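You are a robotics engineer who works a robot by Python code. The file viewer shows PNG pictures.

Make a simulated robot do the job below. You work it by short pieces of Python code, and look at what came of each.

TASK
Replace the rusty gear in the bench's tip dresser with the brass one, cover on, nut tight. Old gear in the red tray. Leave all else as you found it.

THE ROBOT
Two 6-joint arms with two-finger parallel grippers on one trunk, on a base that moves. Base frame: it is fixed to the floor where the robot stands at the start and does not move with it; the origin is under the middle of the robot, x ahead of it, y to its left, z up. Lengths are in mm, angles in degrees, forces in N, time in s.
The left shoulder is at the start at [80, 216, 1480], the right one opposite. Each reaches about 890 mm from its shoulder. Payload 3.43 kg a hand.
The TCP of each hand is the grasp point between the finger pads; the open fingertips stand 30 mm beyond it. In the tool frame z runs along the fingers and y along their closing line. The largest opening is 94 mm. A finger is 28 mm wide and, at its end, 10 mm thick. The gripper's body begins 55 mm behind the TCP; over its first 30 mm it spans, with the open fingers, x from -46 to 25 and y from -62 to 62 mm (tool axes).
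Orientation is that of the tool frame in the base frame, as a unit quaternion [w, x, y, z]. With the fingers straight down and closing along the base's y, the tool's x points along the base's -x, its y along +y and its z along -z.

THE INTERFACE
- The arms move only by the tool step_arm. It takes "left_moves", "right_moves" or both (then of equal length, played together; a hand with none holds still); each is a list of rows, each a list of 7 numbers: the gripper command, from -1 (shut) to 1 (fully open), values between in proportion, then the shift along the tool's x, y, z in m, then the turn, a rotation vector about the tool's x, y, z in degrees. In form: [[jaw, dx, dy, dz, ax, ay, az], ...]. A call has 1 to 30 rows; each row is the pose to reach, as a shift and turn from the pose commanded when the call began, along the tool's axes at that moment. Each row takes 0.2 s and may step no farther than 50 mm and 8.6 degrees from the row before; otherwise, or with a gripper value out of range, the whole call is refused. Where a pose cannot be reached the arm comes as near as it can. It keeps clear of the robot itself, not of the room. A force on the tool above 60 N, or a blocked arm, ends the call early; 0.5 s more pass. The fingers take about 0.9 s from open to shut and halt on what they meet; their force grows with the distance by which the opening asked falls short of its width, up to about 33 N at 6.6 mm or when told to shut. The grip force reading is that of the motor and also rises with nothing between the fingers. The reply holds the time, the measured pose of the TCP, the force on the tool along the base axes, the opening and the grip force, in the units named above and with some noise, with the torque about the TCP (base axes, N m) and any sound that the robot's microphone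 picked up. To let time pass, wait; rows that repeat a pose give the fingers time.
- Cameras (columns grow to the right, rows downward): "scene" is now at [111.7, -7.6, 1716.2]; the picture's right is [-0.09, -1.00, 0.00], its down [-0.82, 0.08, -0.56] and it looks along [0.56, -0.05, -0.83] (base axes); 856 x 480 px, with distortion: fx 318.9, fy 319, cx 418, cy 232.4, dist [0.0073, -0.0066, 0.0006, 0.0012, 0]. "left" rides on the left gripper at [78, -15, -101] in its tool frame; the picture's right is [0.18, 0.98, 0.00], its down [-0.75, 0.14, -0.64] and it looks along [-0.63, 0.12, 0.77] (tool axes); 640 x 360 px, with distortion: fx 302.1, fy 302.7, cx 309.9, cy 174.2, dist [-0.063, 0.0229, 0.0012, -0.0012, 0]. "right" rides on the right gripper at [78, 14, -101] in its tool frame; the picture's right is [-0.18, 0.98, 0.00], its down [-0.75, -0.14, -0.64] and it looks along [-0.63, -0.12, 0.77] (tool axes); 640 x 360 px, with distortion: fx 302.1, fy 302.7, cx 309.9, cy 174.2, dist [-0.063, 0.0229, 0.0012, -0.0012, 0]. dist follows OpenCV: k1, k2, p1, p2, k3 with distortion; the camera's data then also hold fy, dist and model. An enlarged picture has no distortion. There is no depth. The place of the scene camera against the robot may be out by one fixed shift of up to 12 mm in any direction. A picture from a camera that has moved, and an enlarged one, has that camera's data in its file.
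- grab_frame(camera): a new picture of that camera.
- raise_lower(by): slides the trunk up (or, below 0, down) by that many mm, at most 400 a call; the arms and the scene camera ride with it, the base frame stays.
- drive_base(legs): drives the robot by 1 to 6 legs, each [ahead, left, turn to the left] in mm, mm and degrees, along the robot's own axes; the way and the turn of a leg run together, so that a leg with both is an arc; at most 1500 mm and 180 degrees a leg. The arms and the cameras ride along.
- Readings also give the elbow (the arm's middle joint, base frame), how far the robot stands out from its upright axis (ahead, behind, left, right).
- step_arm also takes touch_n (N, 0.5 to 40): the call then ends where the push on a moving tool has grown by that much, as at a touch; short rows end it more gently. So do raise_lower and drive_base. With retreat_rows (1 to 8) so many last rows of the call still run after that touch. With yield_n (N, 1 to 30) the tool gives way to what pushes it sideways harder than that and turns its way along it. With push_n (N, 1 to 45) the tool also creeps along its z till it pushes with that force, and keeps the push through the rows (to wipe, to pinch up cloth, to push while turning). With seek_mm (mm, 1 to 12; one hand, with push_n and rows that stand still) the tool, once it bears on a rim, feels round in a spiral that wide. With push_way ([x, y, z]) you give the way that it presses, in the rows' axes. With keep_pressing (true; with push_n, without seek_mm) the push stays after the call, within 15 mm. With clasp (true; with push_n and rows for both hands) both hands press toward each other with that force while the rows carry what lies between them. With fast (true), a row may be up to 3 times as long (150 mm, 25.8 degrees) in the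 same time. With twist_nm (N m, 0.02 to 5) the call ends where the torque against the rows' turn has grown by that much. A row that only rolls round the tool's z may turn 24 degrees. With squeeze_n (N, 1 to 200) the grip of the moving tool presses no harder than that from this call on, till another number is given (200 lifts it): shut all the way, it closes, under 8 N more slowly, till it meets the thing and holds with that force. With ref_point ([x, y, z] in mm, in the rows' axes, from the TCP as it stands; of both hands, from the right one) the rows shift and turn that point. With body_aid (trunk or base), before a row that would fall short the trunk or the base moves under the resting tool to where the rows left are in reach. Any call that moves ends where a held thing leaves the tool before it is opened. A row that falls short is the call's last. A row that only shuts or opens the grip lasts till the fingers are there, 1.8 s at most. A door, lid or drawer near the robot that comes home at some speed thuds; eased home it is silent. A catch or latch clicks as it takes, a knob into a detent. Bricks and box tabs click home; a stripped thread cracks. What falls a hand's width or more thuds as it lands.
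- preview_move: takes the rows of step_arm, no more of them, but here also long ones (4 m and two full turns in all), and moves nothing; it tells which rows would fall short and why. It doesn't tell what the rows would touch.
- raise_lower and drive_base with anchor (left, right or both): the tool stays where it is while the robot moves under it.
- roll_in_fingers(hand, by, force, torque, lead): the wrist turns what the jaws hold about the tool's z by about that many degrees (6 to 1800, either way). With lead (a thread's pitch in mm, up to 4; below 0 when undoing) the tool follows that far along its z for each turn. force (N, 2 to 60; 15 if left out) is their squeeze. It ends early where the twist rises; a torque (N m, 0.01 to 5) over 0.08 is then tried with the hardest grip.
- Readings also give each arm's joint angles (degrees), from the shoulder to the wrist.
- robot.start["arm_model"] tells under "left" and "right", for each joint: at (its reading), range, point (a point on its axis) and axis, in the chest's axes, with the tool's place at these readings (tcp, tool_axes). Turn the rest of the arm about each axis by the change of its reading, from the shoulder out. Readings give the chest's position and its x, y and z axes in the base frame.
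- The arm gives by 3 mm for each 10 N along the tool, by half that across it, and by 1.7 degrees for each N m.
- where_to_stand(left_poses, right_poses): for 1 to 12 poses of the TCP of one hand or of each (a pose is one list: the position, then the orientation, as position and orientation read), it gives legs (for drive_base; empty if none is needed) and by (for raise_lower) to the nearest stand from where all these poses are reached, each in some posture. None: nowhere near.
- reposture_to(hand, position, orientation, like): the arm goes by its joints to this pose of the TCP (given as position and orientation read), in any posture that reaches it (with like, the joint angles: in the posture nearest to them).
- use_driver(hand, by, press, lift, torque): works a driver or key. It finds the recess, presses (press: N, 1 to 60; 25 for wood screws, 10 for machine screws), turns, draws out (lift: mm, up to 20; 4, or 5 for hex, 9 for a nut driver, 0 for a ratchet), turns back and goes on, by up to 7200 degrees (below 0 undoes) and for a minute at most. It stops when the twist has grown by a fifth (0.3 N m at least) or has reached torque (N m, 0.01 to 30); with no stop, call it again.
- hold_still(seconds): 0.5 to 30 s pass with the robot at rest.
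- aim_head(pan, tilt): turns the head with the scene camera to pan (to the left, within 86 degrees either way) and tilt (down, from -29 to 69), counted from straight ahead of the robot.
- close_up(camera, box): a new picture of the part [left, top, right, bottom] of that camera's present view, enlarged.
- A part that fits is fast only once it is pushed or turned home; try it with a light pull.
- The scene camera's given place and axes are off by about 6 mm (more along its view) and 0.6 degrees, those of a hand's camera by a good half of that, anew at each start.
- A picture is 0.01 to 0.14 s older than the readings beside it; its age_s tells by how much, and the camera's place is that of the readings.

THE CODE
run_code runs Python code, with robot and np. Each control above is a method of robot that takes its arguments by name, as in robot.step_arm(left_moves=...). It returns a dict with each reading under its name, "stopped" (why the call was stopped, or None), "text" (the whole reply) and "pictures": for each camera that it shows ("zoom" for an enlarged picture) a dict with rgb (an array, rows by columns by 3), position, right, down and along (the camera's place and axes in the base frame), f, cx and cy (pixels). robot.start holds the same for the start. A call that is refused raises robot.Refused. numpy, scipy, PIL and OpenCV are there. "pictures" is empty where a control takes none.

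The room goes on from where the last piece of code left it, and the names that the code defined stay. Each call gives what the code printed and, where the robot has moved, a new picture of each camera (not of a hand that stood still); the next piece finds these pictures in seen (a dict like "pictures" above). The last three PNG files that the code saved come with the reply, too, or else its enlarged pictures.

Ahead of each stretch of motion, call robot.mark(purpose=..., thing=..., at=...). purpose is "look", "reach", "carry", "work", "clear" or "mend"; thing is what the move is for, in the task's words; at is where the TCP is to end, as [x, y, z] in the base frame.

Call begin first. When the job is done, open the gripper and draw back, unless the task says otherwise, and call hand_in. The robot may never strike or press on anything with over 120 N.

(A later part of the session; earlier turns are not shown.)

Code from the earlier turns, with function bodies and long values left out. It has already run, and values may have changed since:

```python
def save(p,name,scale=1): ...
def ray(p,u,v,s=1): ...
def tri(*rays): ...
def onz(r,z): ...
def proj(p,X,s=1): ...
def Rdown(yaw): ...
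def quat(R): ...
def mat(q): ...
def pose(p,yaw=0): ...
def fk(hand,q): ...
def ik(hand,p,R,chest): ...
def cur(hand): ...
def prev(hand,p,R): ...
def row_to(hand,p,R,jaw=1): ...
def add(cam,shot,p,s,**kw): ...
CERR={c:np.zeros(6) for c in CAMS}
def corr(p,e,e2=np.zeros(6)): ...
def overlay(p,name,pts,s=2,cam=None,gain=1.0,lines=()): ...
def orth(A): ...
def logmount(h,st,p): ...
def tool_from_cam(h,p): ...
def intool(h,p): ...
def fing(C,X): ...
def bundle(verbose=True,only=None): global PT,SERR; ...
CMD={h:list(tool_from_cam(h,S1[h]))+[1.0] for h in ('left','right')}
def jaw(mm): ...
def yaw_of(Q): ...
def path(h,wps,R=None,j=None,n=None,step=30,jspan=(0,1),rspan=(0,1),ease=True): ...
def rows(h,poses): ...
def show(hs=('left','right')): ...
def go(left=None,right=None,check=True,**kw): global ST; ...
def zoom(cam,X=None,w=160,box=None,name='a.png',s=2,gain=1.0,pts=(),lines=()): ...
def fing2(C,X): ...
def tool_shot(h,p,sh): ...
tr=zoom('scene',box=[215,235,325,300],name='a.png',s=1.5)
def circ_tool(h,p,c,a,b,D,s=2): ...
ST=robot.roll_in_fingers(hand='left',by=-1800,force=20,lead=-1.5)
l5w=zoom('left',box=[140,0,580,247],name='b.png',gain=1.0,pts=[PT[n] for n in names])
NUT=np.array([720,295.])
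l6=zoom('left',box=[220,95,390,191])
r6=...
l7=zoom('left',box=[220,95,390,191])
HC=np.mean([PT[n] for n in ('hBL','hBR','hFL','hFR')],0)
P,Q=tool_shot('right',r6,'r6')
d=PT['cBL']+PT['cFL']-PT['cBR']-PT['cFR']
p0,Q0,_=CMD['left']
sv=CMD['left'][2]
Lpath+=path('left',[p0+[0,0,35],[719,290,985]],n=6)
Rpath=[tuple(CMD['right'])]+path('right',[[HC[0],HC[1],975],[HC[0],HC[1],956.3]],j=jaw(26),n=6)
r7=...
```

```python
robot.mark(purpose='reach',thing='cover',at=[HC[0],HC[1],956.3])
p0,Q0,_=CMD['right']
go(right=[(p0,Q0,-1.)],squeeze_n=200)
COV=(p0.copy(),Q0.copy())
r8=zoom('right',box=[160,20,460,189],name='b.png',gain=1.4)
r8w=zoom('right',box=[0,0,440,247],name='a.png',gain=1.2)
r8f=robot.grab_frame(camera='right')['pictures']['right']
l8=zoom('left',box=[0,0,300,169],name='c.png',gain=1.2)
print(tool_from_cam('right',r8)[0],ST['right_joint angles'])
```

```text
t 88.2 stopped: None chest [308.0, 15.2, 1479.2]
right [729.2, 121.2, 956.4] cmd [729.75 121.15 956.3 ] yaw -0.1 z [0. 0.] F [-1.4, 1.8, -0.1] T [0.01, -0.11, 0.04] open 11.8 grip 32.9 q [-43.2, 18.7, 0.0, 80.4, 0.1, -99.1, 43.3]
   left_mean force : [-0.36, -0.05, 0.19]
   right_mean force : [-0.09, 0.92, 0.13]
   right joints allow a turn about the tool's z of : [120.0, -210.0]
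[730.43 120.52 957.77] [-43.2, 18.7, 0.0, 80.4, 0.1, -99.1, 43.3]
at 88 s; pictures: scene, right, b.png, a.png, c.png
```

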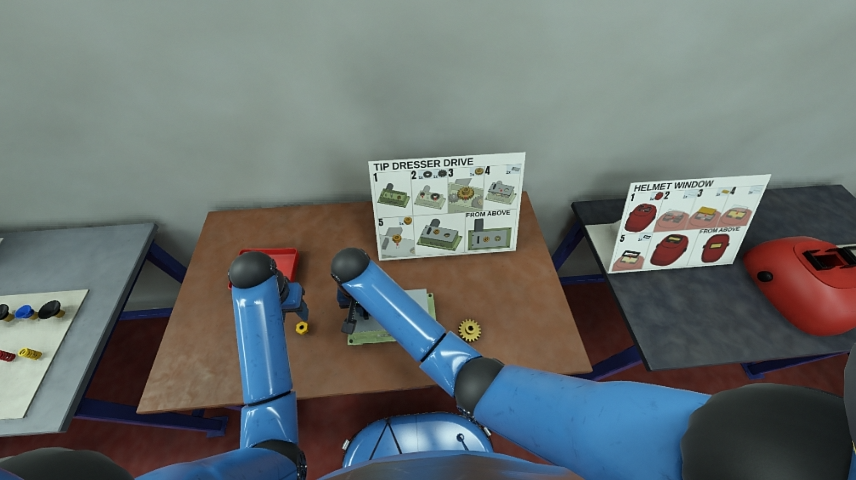

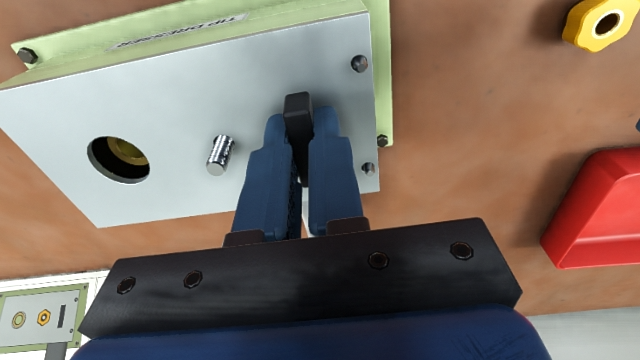

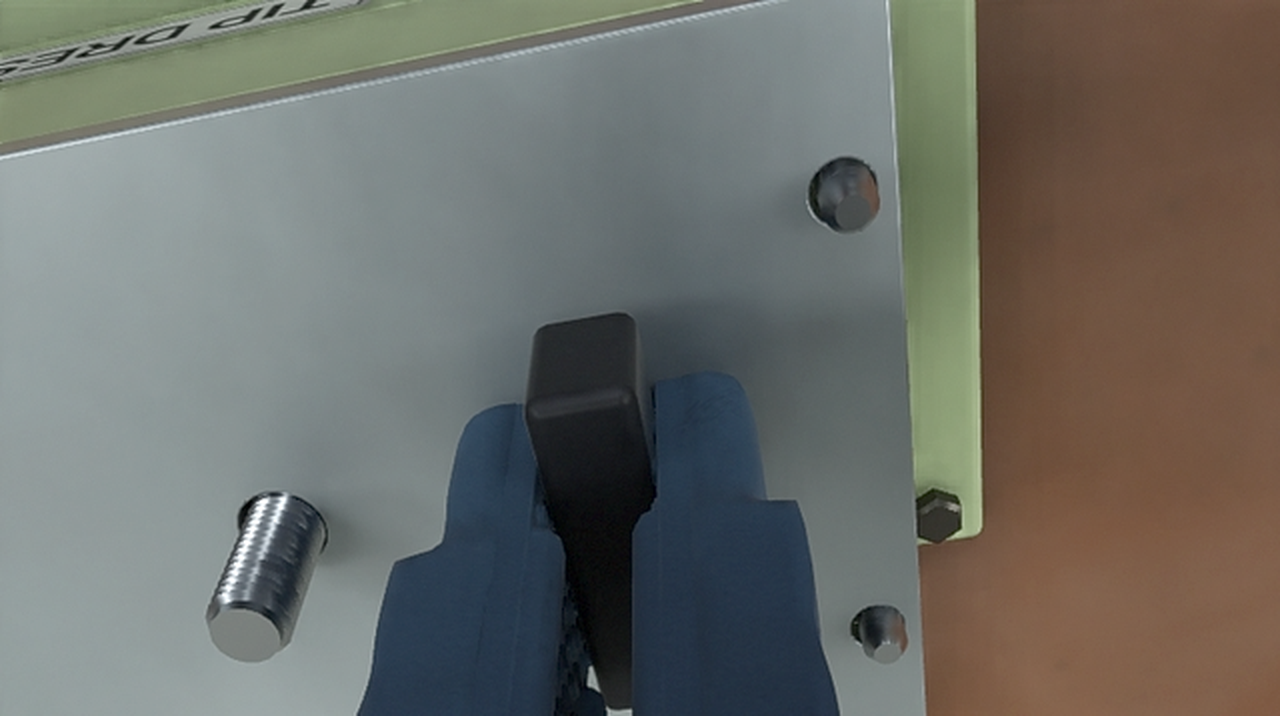

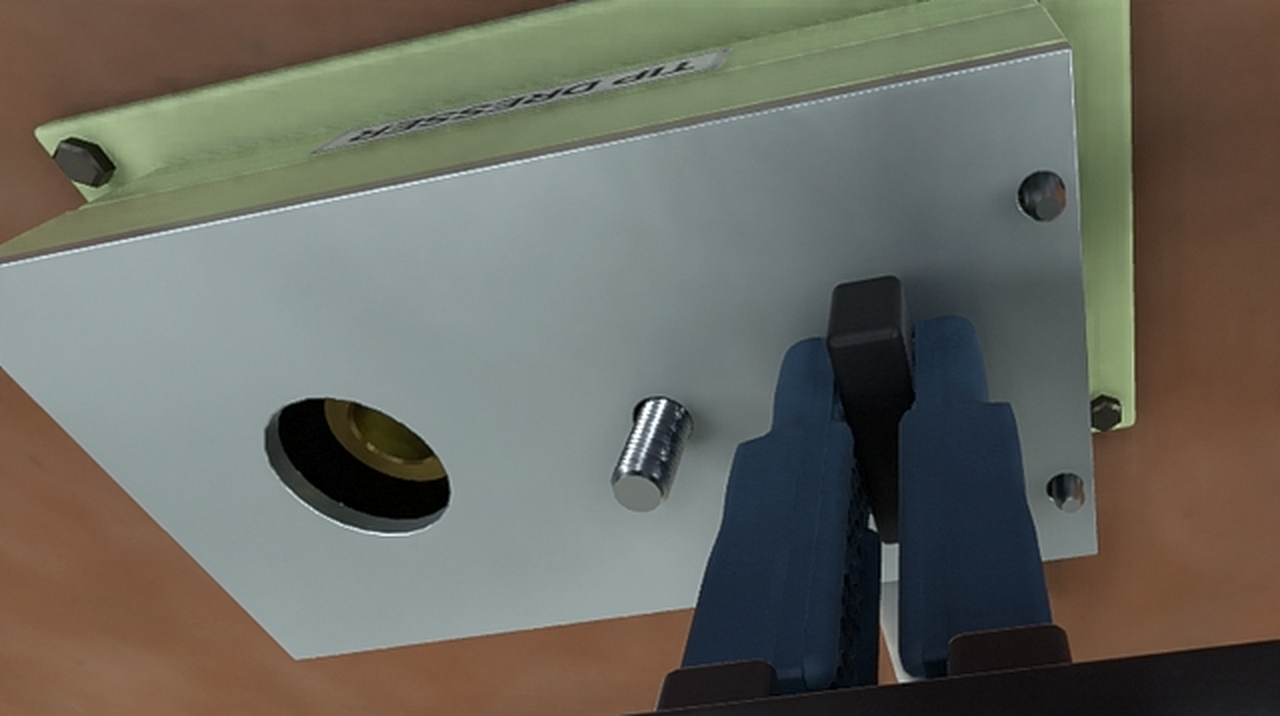

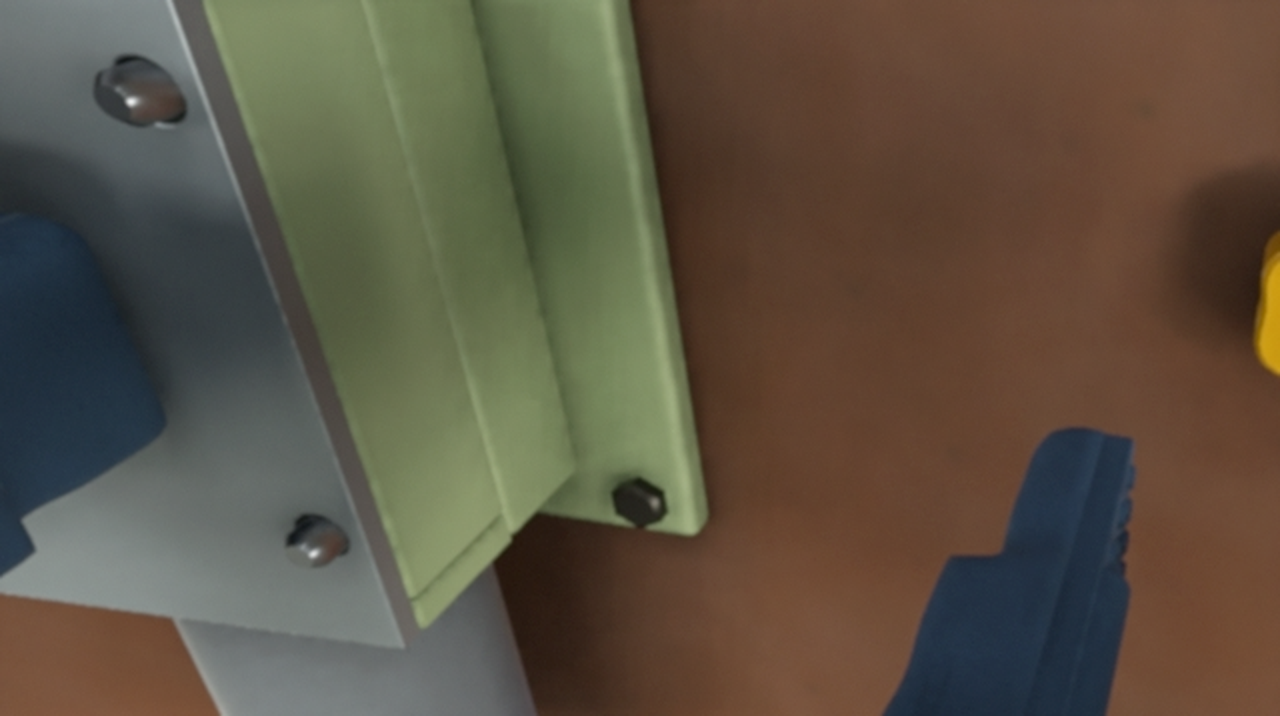

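```python
robot.mark(purpose='carry',thing='cover',at=list(COV[0]+[0,0,32]))
go(right=path('right',[COV[0]+[0,0,32]],n=8),touch_n=15)
r9=zoom('right',box=[160,20,460,189],name='b.png',gain=1.4)
r9w=zoom('right',box=[0,0,440,247],name='a.png',gain=1.2)
r9f=robot.grab_frame(camera='right')['pictures']['right']
print(tool_from_cam('right',r9)[0],ST['right_joint angles'])
```

```text
t 90.3 stopped: None chest [307.5, 15.7, 1478.3]
right [730.9, 120.7, 989.3] cmd [729.75 121.15 988.3 ] yaw -0.2 z [-0.23  0.12] F [0.0, 0.0, -3.0] T [0.11, -0.02, -0.01] open 11.8 grip 33.0 q [-43.1, 19.3, 0.0, 85.2, 0.3, -104.5, 43.3]
   right joints allow a turn about the tool's z of : [120.0, -210.0]
[731.07 121.1  988.66] [-43.1, 19.3, 0.0, 85.2, 0.3, -104.5, 43.3]
at 90 s; pictures: scene, right, b.png, a.png
```

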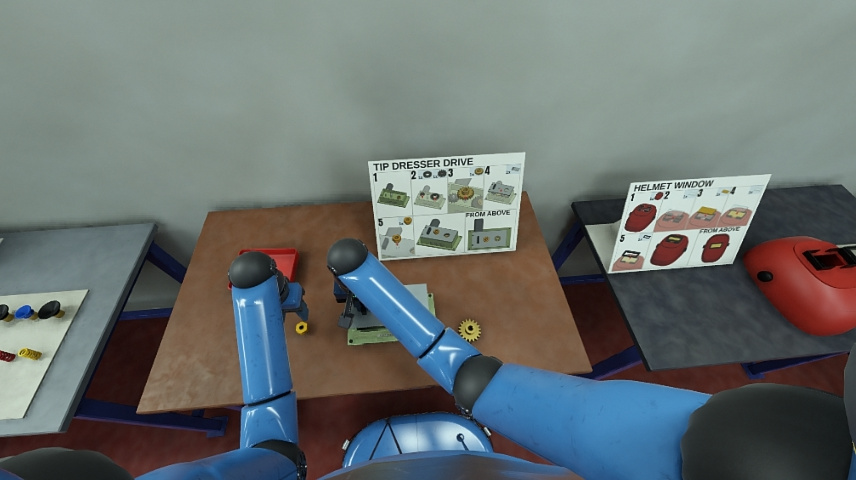

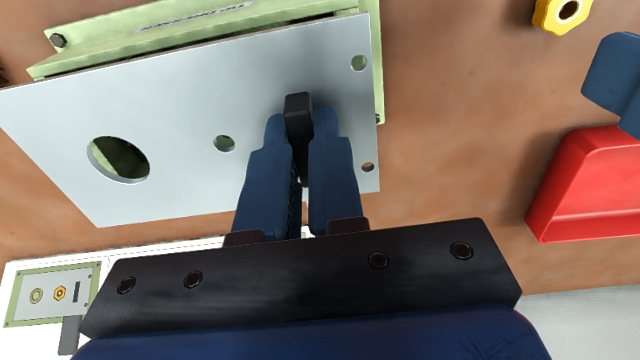

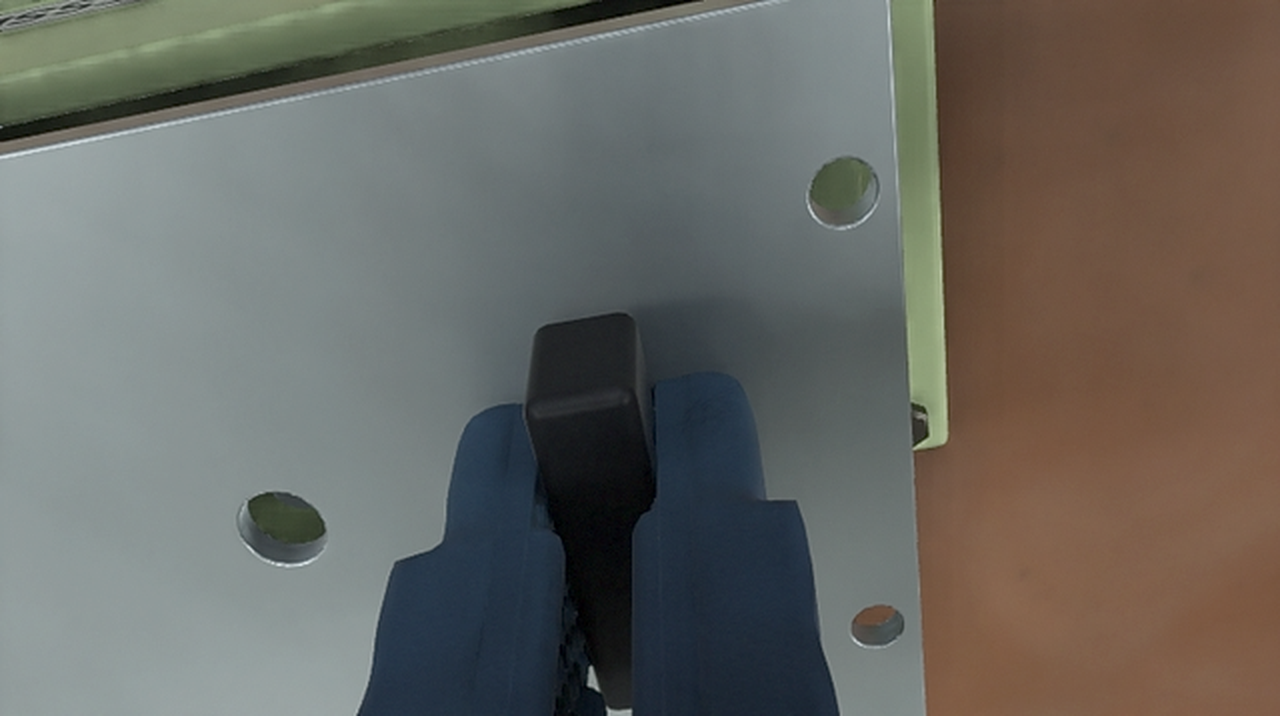

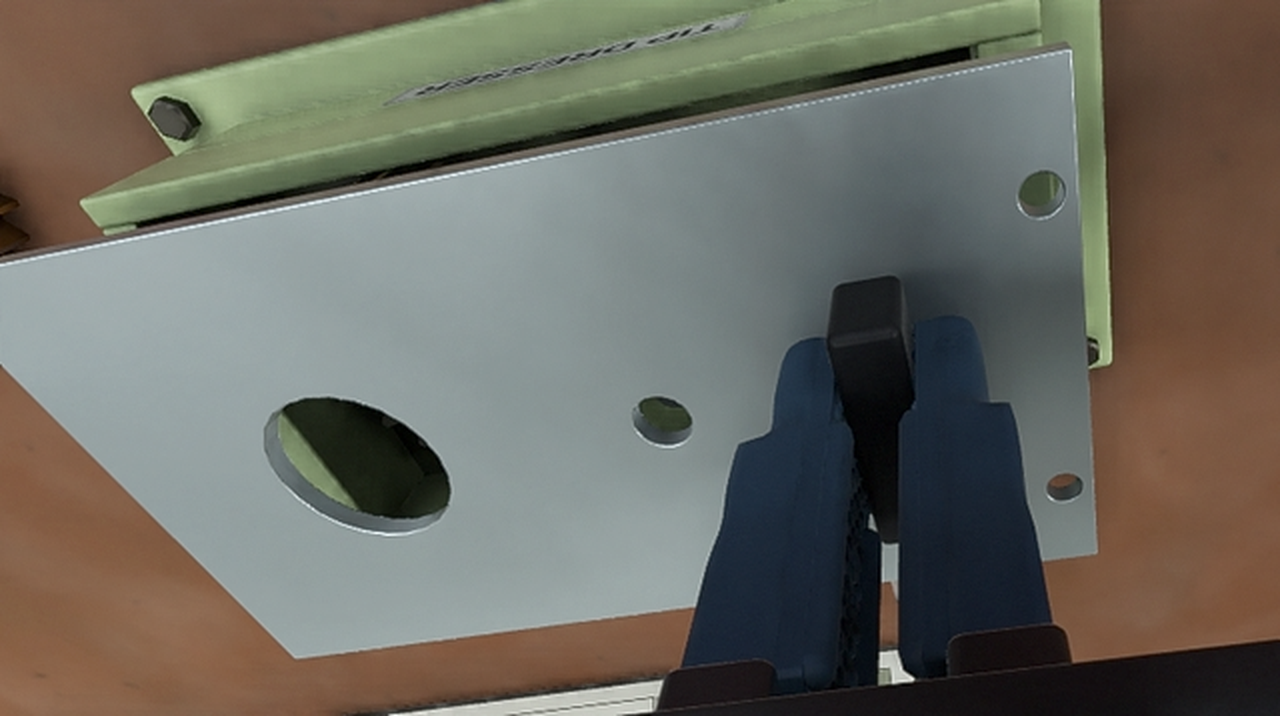

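```python
q=corr(seen['scene'],CERR['scene']); print('next card',onz(ray(q,607,273),855),onz(ray(q,585,225),855))
HOLD=np.array([745,-345,1003.])
robot.mark(purpose='carry',thing='cover',at=list(HOLD))
go(right=path('right',[COV[0]+[0,-6,41],[732,40,1004],[738,-150,1004],HOLD],n=18))
s10=zoom('scene',box=[345,283,440,337],name='a.png',s=1.5,gain=1.5)
s10b=zoom('scene',box=[352,296,410,329],name='b.png',s=1.5,gain=1.8)
s10g=zoom('scene',box=[440,314,498,347],name='c.png',s=1.5,gain=1.3)
```

```text
next card [ 814.93 -580.28  855.  ] [ 990.48 -581.96  855.  ]
t 94.4 stopped: None chest [306.6, 14.4, 1479.2]
right [741.6, -346.4, 1003.9] cmd [ 745. -345. 1003.] yaw -0.2 z [-0.23  0.12] F [0.6, -0.4, -2.5] T [0.15, -0.01, 0.01] open 11.8 grip 32.7 q [22.0, 6.1, 0.0, 105.9, 0.1, -112.3, -21.9]
   right joints allow a turn about the tool's z of : [190.0, -150.0]
at 94 s; pictures: scene, right, a.png, b.png, c.png
```

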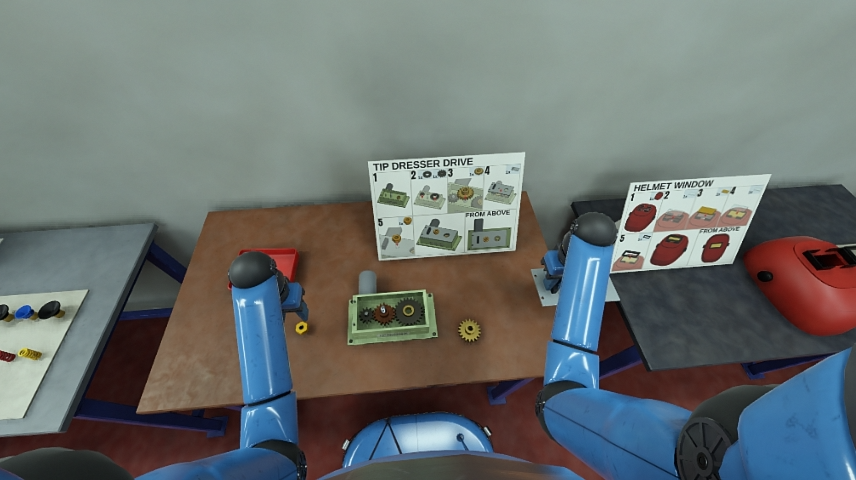

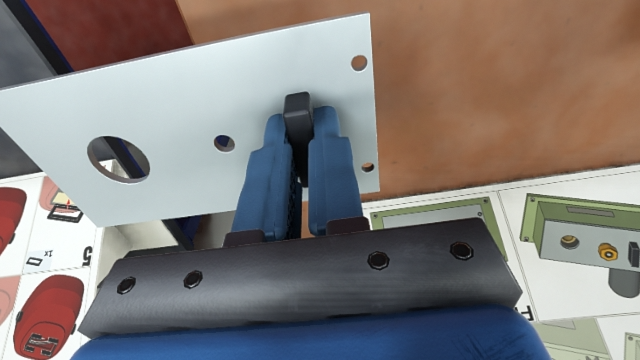

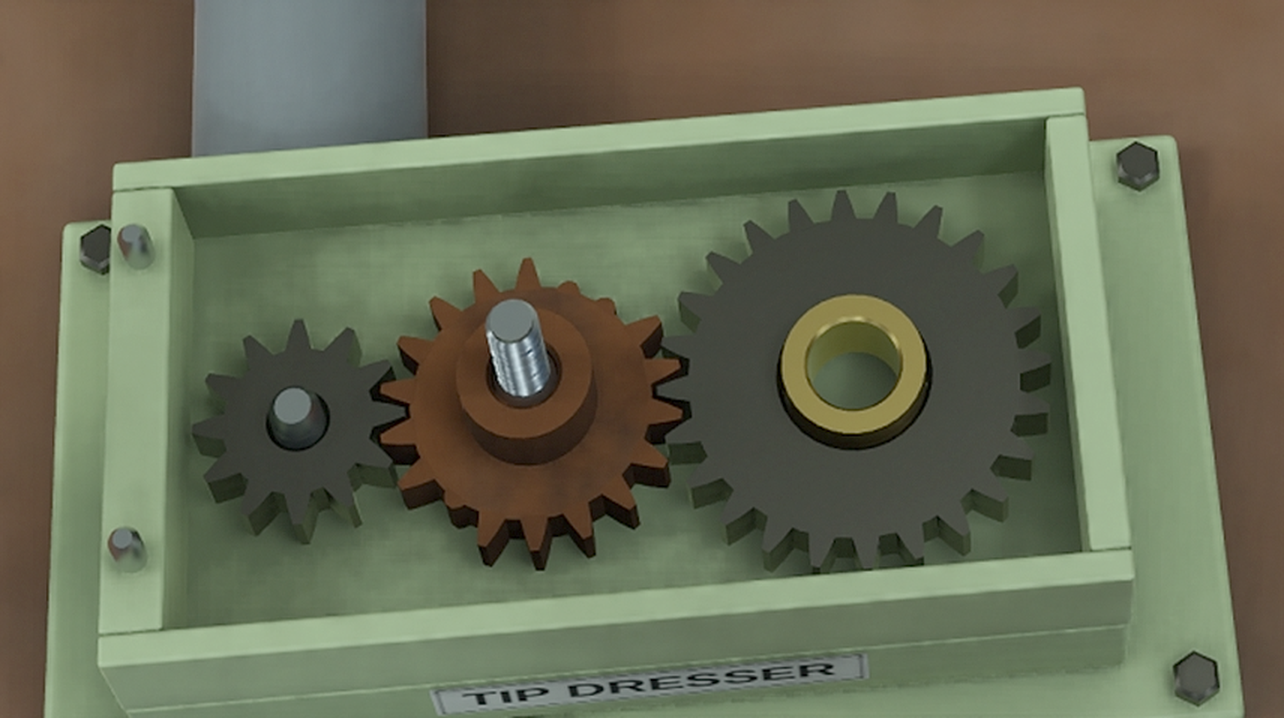

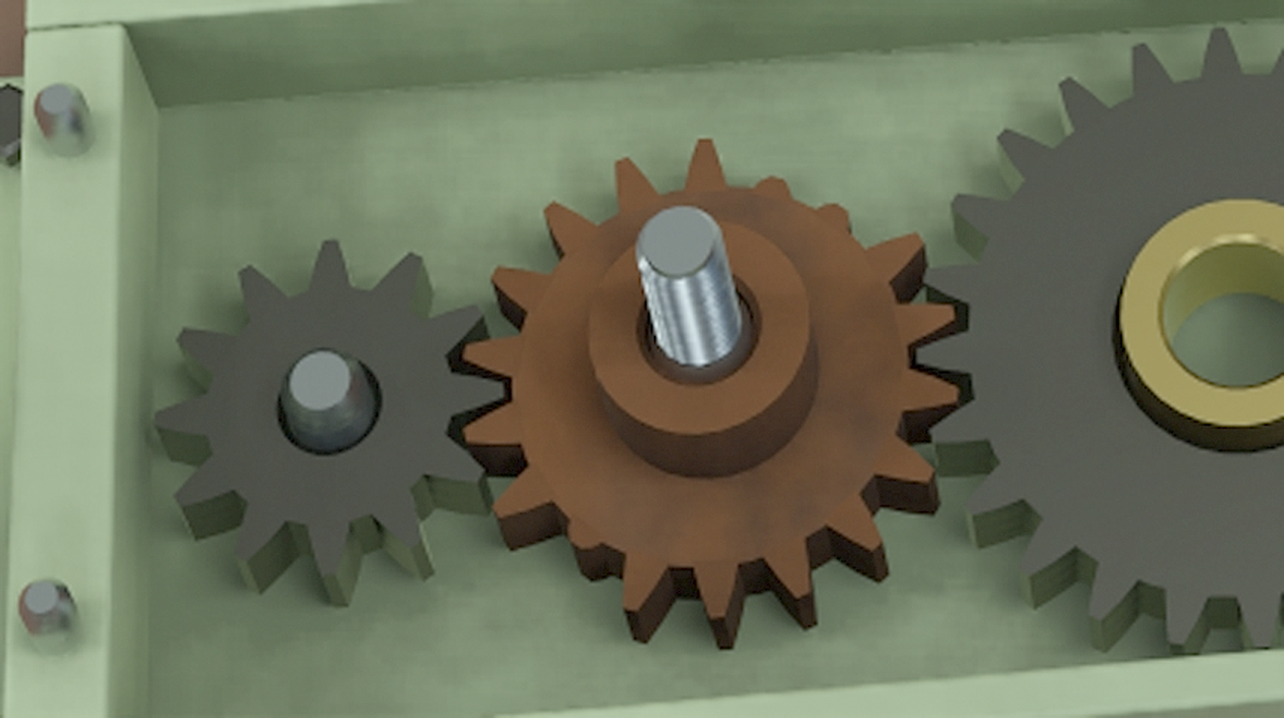

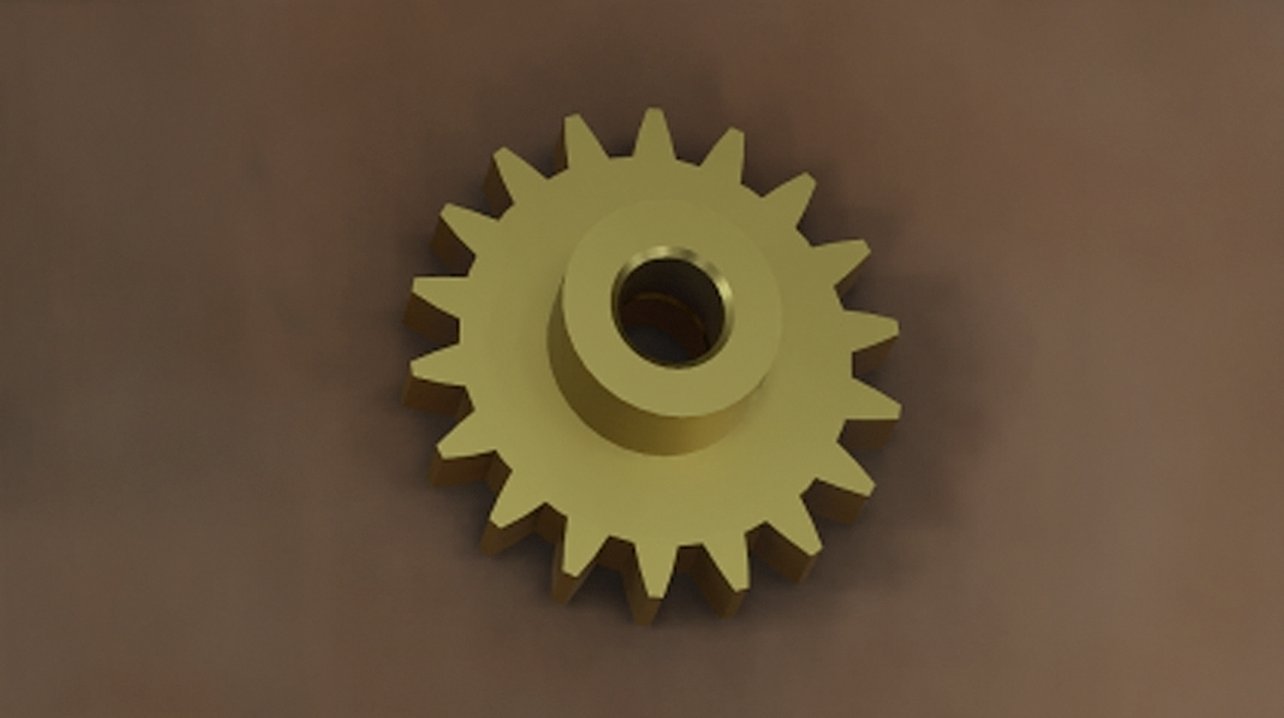

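```python
def fit_gear(q,tips,s,z,N=18):
    X=np.array([onz(ray(q,u,v,s),z) for u,v in tips])[:,:2]
    A=np.c_[2*X,np.ones(len(X))]; a=np.linalg.lstsq(A,(X**2).sum(1),rcond=None)[0]; c=a[:2]
    ang=np.arctan2(X[:,1]-c[1],X[:,0]-c[0]); ph=np.angle(np.exp(1j*N*ang).mean())/N
    k=np.round((ang-ph)/(2*np.pi/N))
    w=np.exp(2j*np.pi*k/N); Z=X[:,0]+1j*X[:,1]; (c0,m),*_=np.linalg.lstsq(np.c_[np.ones(len(w)),w],Z,rcond=None)
    return dict(c=np.array([c0.real,c0.imag,z]),r=round(abs(m),2),phase=round(np.degrees(np.angle(m)),2),rms=round(np.sqrt(np.mean(abs(Z-c0-m*w)**2)),2))
q=corr(s10b,CERR['scene'])
st=onz(ray(q,679,241,1.5),PT['stud'][2]); print('stud',st)
old_tips=[(705,139),(623,159),(549,206),(495,274),(465,352),(464,434),(495,507),(633,609),(721,617),(805,596),(876,547),(932,474),(958,394),(954,312),(922,240)]
for z in (899,901,903): print(fit_gear(q,old_tips,1.5,z))
for z in (915,917,919): print('hub',onz(ray(q,699,326,1.5),z),np.linalg.norm(onz(ray(q,589,333,1.5),z)-onz(ray(q,809,320,1.5),z)))
print('pinion',fit_gear(q,[(330,241),(245,269),(181,334),(157,417),(178,500),(240,556),(328,573),(413,545),(479,312),(416,255)],1.5,902,12))
q=corr(s10,CERR['scene'])
print('big',fit_gear(q,[(841,190),(890,192),(939,206),(980,232),(1015,268),(1039,311),(1049,358),(1046,409),(1031,456),(1003,497),(964,531),(918,554),(868,567),(817,566),(768,552),(726,524),(692,486),(682,296),(709,255),(748,222),(793,200)],1.5,902,24))
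q=corr(s10g,CERR['scene'])
new_tips=[(654,108),(571,115),(499,150),(444,207),(414,284),(412,368),(439,449),(495,524),(570,575),(656,597),(742,590),(817,552),(874,490),(901,411),(898,326),(867,245),(811,175),(737,129)]
for z in (866,868,870): print(fit_gear(q,new_tips,1.5,z))
for z in (882,884,886): print('hub',onz(ray(q,672.5,306,1.5),z),np.linalg.norm(onz(ray(q,563,300,1.5),z)-onz(ray(q,782,314,1.5),z)),np.linalg.norm(onz(ray(q,619,308,1.5),z)-onz(ray(q,726,316,1.5),z)))
q=corr(tr,CERR['scene'])
print('tray',[onz(ray(q,*uv,1.5),888) for uv in ((320,158),(935,145),(838,585),(166,596))],onz(ray(q,550,640,1.5),856))
```

```text
stud [729.14  76.5  944.74]
{'c': array([730.42,  76.76, 899.  ]), 'r': np.float64(29.69), 'phase': np.float64(-0.02), 'rms': np.float64(0.28)}
{'c': array([729.67,  76.6 , 901.  ]), 'r': np.float64(29.62), 'phase': np.float64(-0.02), 'rms': np.float64(0.28)}
{'c': array([728.92,  76.45, 903.  ]), 'r': np.float64(29.54), 'phase': np.float64(-0.02), 'rms': np.float64(0.28)}
hub [730.27  76.83 915.  ] 25.867644018898677
hub [729.5   76.67 917.  ] 25.80216631334971
hub [728.74  76.51 919.  ] 25.73668860780075
pinion {'c': array([729.25, 121.96, 902.  ]), 'r': np.float64(20.43), 'phase': np.float64(-0.35), 'rms': np.float64(0.13)}
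big {'c': array([729.37,  13.35, 902.  ]), 'r': np.float64(38.31), 'phase': np.float64(0.14), 'rms': np.float64(0.36)}
{'c': array([ 678.12, -143.64,  866.  ]), 'r': np.float64(29.76), 'phase': np.float64(-9.89), 'rms': np.float64(0.13)}
{'c': array([ 677.52, -143.26,  868.  ]), 'r': np.float64(29.69), 'phase': np.float64(-9.89), 'rms': np.float64(0.13)}
{'c': array([ 676.93, -142.88,  870.  ]), 'r': np.float64(29.62), 'phase': np.float64(-9.89), 'rms': np.float64(0.13)}
hub [ 678.03 -143.52  882.  ] 25.95866223132958 12.674736314216402
hub [ 677.43 -143.14  884.  ] 25.8955884599184 12.643939526082402
hub [ 676.82 -142.76  886.  ] 25.832514688507175 12.613142737948404
tray [array([968.47, 501.13, 888.  ]), array([958.59, 335.71, 888.  ]), array([829.35, 343.12, 888.  ]), array([840.53, 510.28, 888.  ])] [835.76 427.83 856.  ]
at 94 s; pictures: none, as the robot has not moved
```

```python
SX,SY=PT['stud'][:2]
robot.mark(purpose='reach',thing='rusty gear',at=[SX,SY,935])
go(left=path('left',[[724,190,996],[SX,SY+10,990],[SX,SY,972]],R=Rdown(0),j=jaw(40),n=11))
def gear_pts(c,z,ph,r=29.65,N=18): return [np.array([c[0]+r*np.cos(a),c[1]+r*np.sin(a),z]) for a in np.radians(ph+360/N*np.arange(N))]
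l11=zoom('left',box=[200,20,440,155],gain=1.6,pts=gear_pts([SX,SY],902,0)+[PT['stud']])
l11f=robot.grab_frame(camera='left')['pictures']['left']
P,Q=tool_from_cam('left',l11); print(P,Q[:,2]*57.3,yaw_of(Q))
```

```text
t 97.1 stopped: None chest [306.7, 14.5, 1479.2]
left [732.5, 78.2, 971.7] cmd [729.59  77.16 972.  ] yaw 0.0 z [-0.11  0.23] F [-0.2, 0.4, 0.0] T [0.02, -0.05, 0.03] open 41.0 grip 0.0 q [-23.7, 3.9, 0.0, 102.9, -0.2, -106.8, 23.8]
   left joints allow a turn about the tool's z of : [190.0, -140.0]
[732.6   77.89 970.24] [ -0.01   0.23 -57.3 ] -0.0883710184285465
at 97 s; pictures: scene, left, a.png
```

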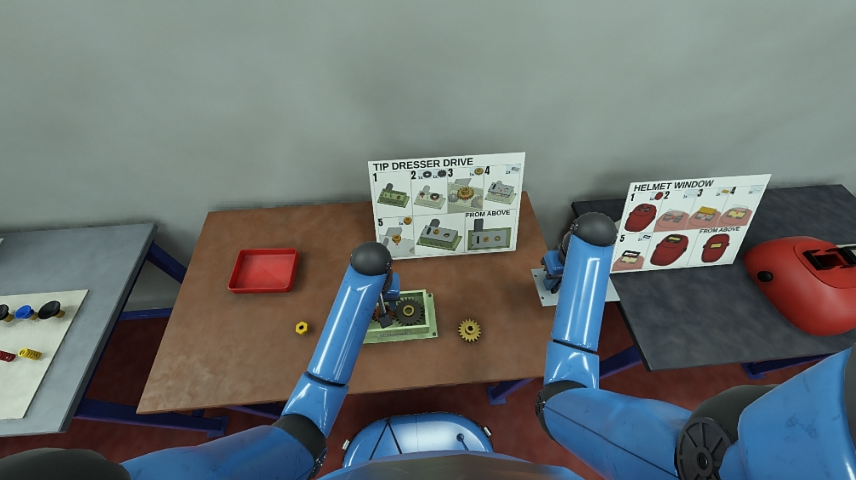

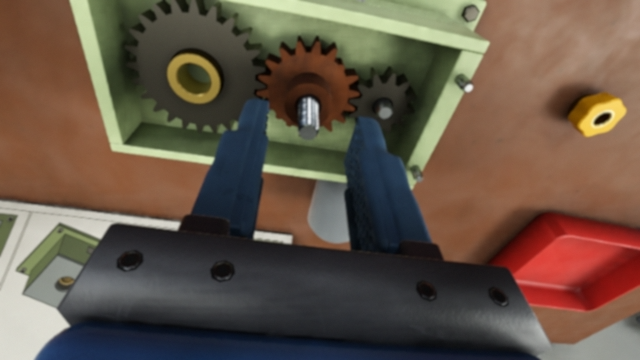

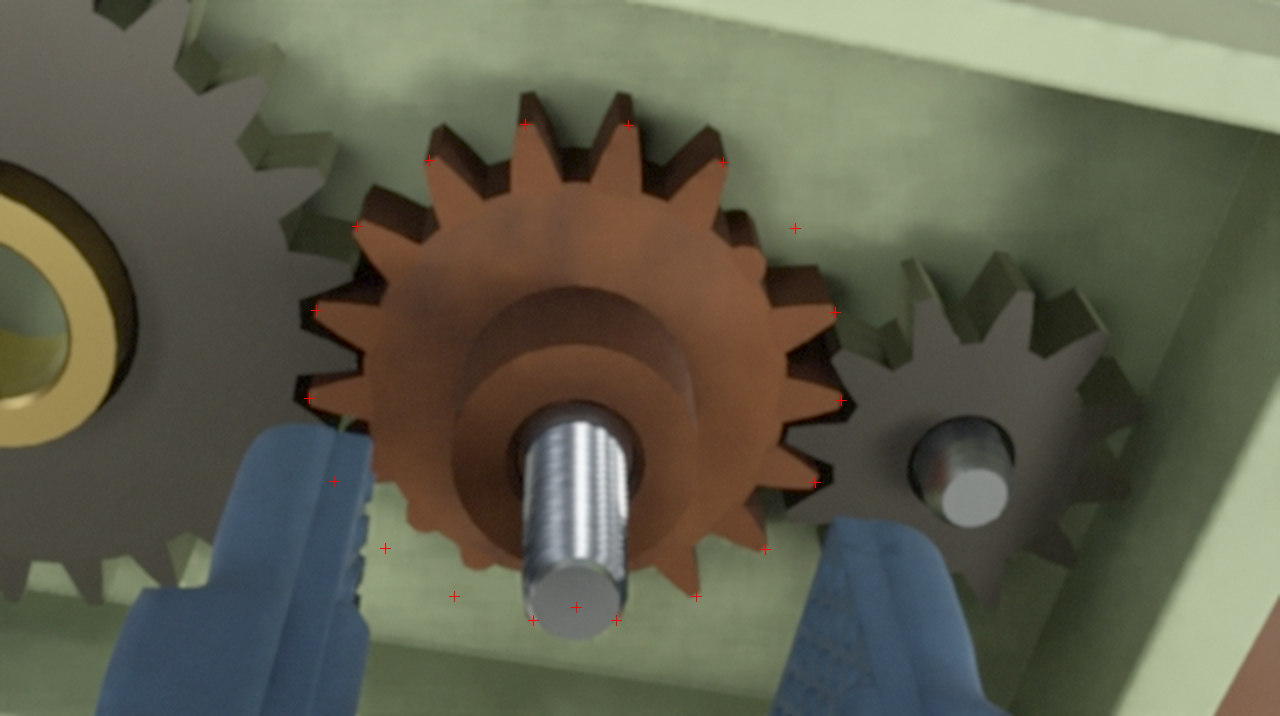

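```python
CMD['left'][0]=np.array([732.5,77.9,970.7]); CMD['left'][1]=Q
robot.mark(purpose='reach',thing='rusty gear',at=[SX,SY,935])
ps=path('left',[[SX,SY,955],[SX,SY,935.2]],R=Rdown(0),j=jaw(36),n=5)
go(left=ps+[(ps[-1][0],ps[-1][1],-1.)],squeeze_n=200)
GBOX=[190,55,430,190]
l12=zoom('left',box=[190,70,430,205],gain=1.7,pts=gear_pts([SX,SY],902,0)+[PT['stud']])
l12f=robot.grab_frame(camera='left')['pictures']['left']
l12w=zoom('left',box=[70,0,550,270],gain=1.5,name='b.png')
P,Q=tool_from_cam('left',l12); print(P,Q[:,2]*57.3,yaw_of(Q))
```

```text
t 98.8 stopped: None chest [306.7, 14.6, 1479.3]
left [727.6, 77.1, 937.8] cmd [729.59  77.16 935.2 ] yaw 0.2 z [0. 0.] F [1.4, 1.3, 1.1] T [-0.04, -0.03, -0.01] open 25.2 grip 33.0 q [-24.1, 2.7, 0.0, 98.0, 0.0, -100.7, 24.5]
   left joints allow a turn about the tool's z of : [190.0, -140.0]
[728.42  75.87 936.11] [ -0.     0.05 -57.3 ] 0.28677567849892677
at 99 s; pictures: scene, left, a.png, b.png
```

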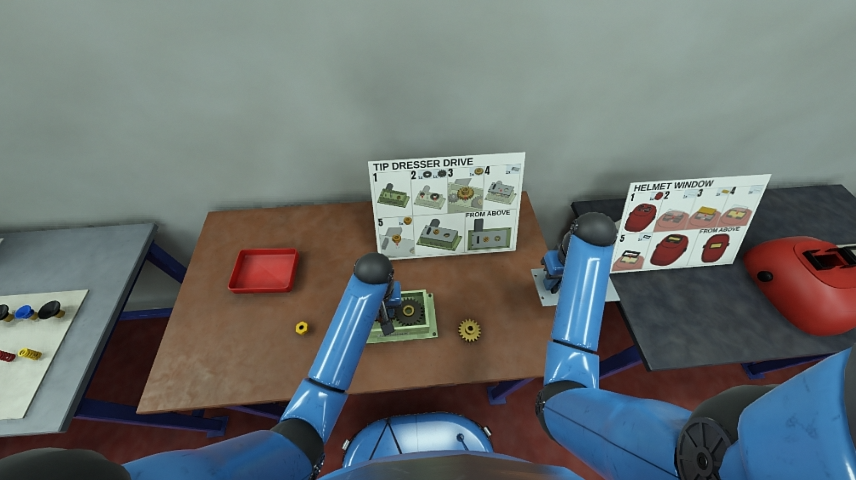

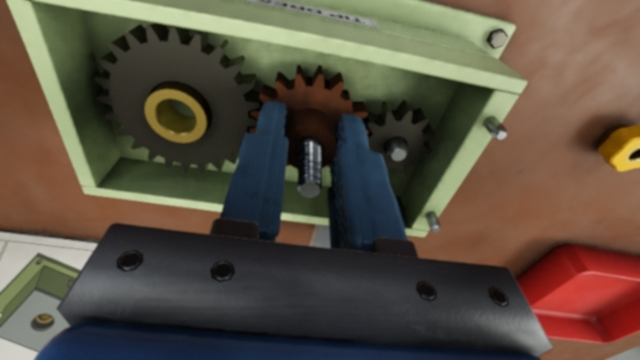

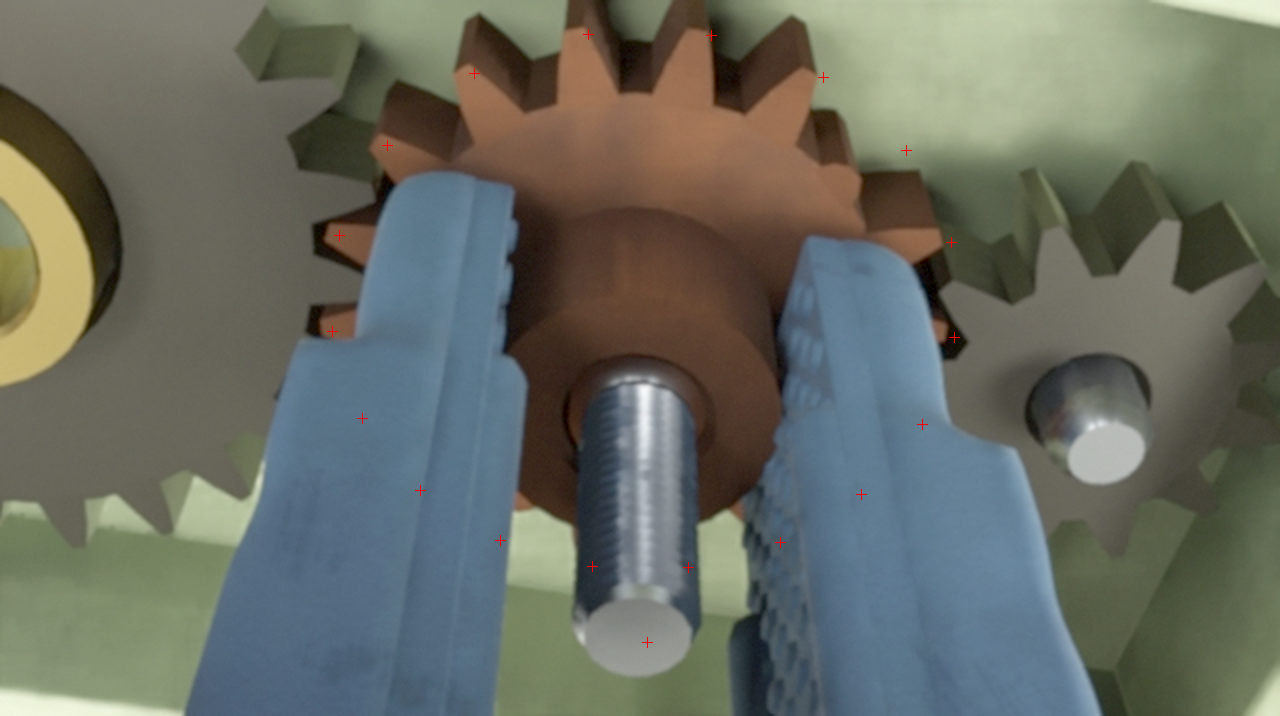

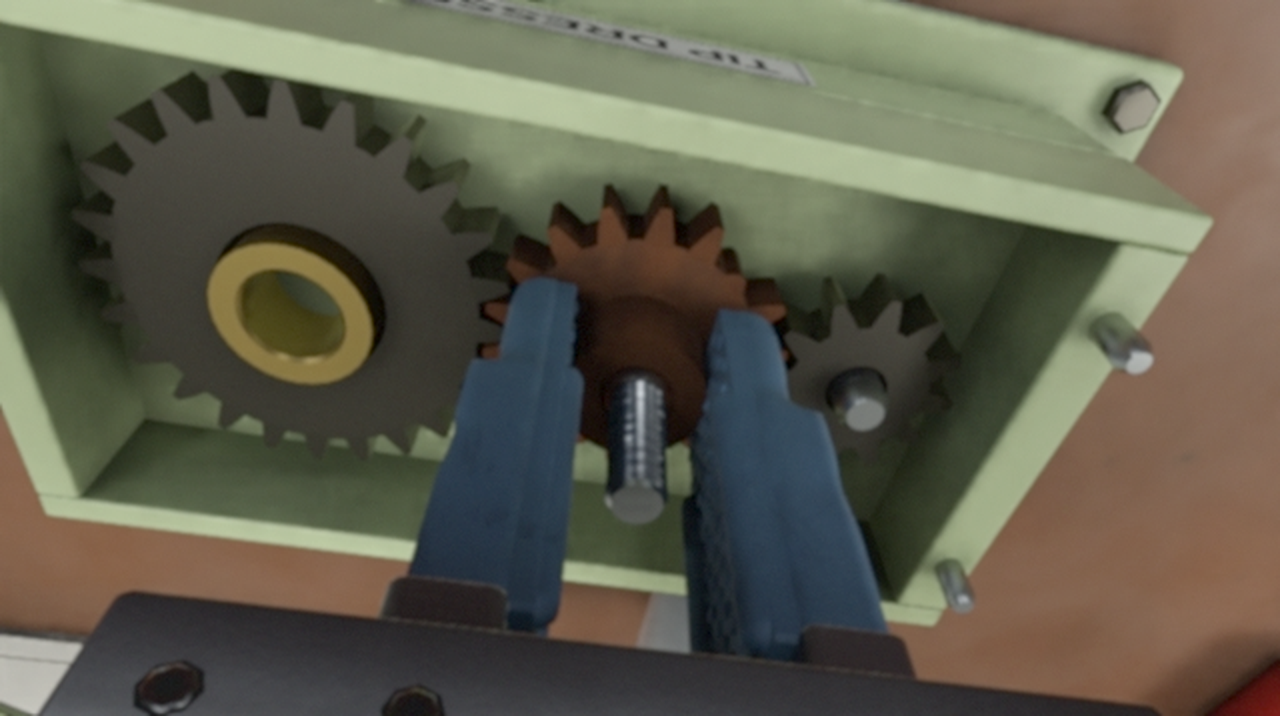

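```python
qt=corr(intool('left',l12),CERR['left'])
old_in=[(326,237),(374,145),(464,69),(575,29),(699,31),(810,73),(941,238)]
for z in (33,34,35,36): print(fit_gear(qt,old_in,2,z),onz(ray(qt,639,413,2),z-16),onz(ray(qt,638,637,2),z-42.7))
G0=(CMD['left'][0].copy(),CMD['left'][1].copy())
robot.mark(purpose='carry',thing='rusty gear',at=list(G0[0]+[0,0,62]))
go(left=path('left',[G0[0]+[0,0,62]],n=10),touch_n=15)
l13=zoom('left',box=[190,55,430,190],gain=1.7)
l13f=robot.grab_frame(camera='left')['pictures']['left']
l13w=zoom('left',box=[70,0,550,270],gain=1.5,name='b.png')
P,Q=tool_from_cam('left',l13); print(P,Q[:,2]*57.3,yaw_of(Q))
```

```text
{'c': array([-0.44,  0.17, 33.  ]), 'r': np.float64(29.51), 'phase': np.float64(-0.1), 'rms': np.float64(0.2)} [ 1.53  0.2  17.  ] [ 0.21  0.31 -9.7 ]
{'c': array([-1.06,  0.29, 34.  ]), 'r': np.float64(29.74), 'phase': np.float64(-0.1), 'rms': np.float64(0.2)} [ 0.84  0.32 18.  ] [-0.71  0.48 -8.7 ]
{'c': array([-1.68,  0.4 , 35.  ]), 'r': np.float64(29.98), 'phase': np.float64(-0.1), 'rms': np.float64(0.2)} [ 0.15  0.45 19.  ] [-1.63  0.65 -7.7 ]
{'c': array([-2.29,  0.51, 36.  ]), 'r': np.float64(30.21), 'phase': np.float64(-0.1), 'rms': np.float64(0.2)} [-0.53  0.58 20.  ] [-2.55  0.82 -6.7 ]
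t 101.9 stopped: None chest [306.9, 14.5, 1479.2]
left [728.8, 77.0, 998.1] cmd [729.59  77.16 997.2 ] yaw 0.2 z [0. 0.] F [-1.0, 0.1, -2.1] T [0.01, -0.01, 0.0] open 25.2 grip 33.3 q [-23.9, 4.4, 0.0, 107.2, 0.0, -111.5, 24.4]
   left joints allow a turn about the tool's z of : [190.0, -140.0]
[728.4   76.69 997.15] [ -0.02  -0.1  -57.3 ] 0.26772274950782193
at 102 s; pictures: scene, left, a.png, b.png
```

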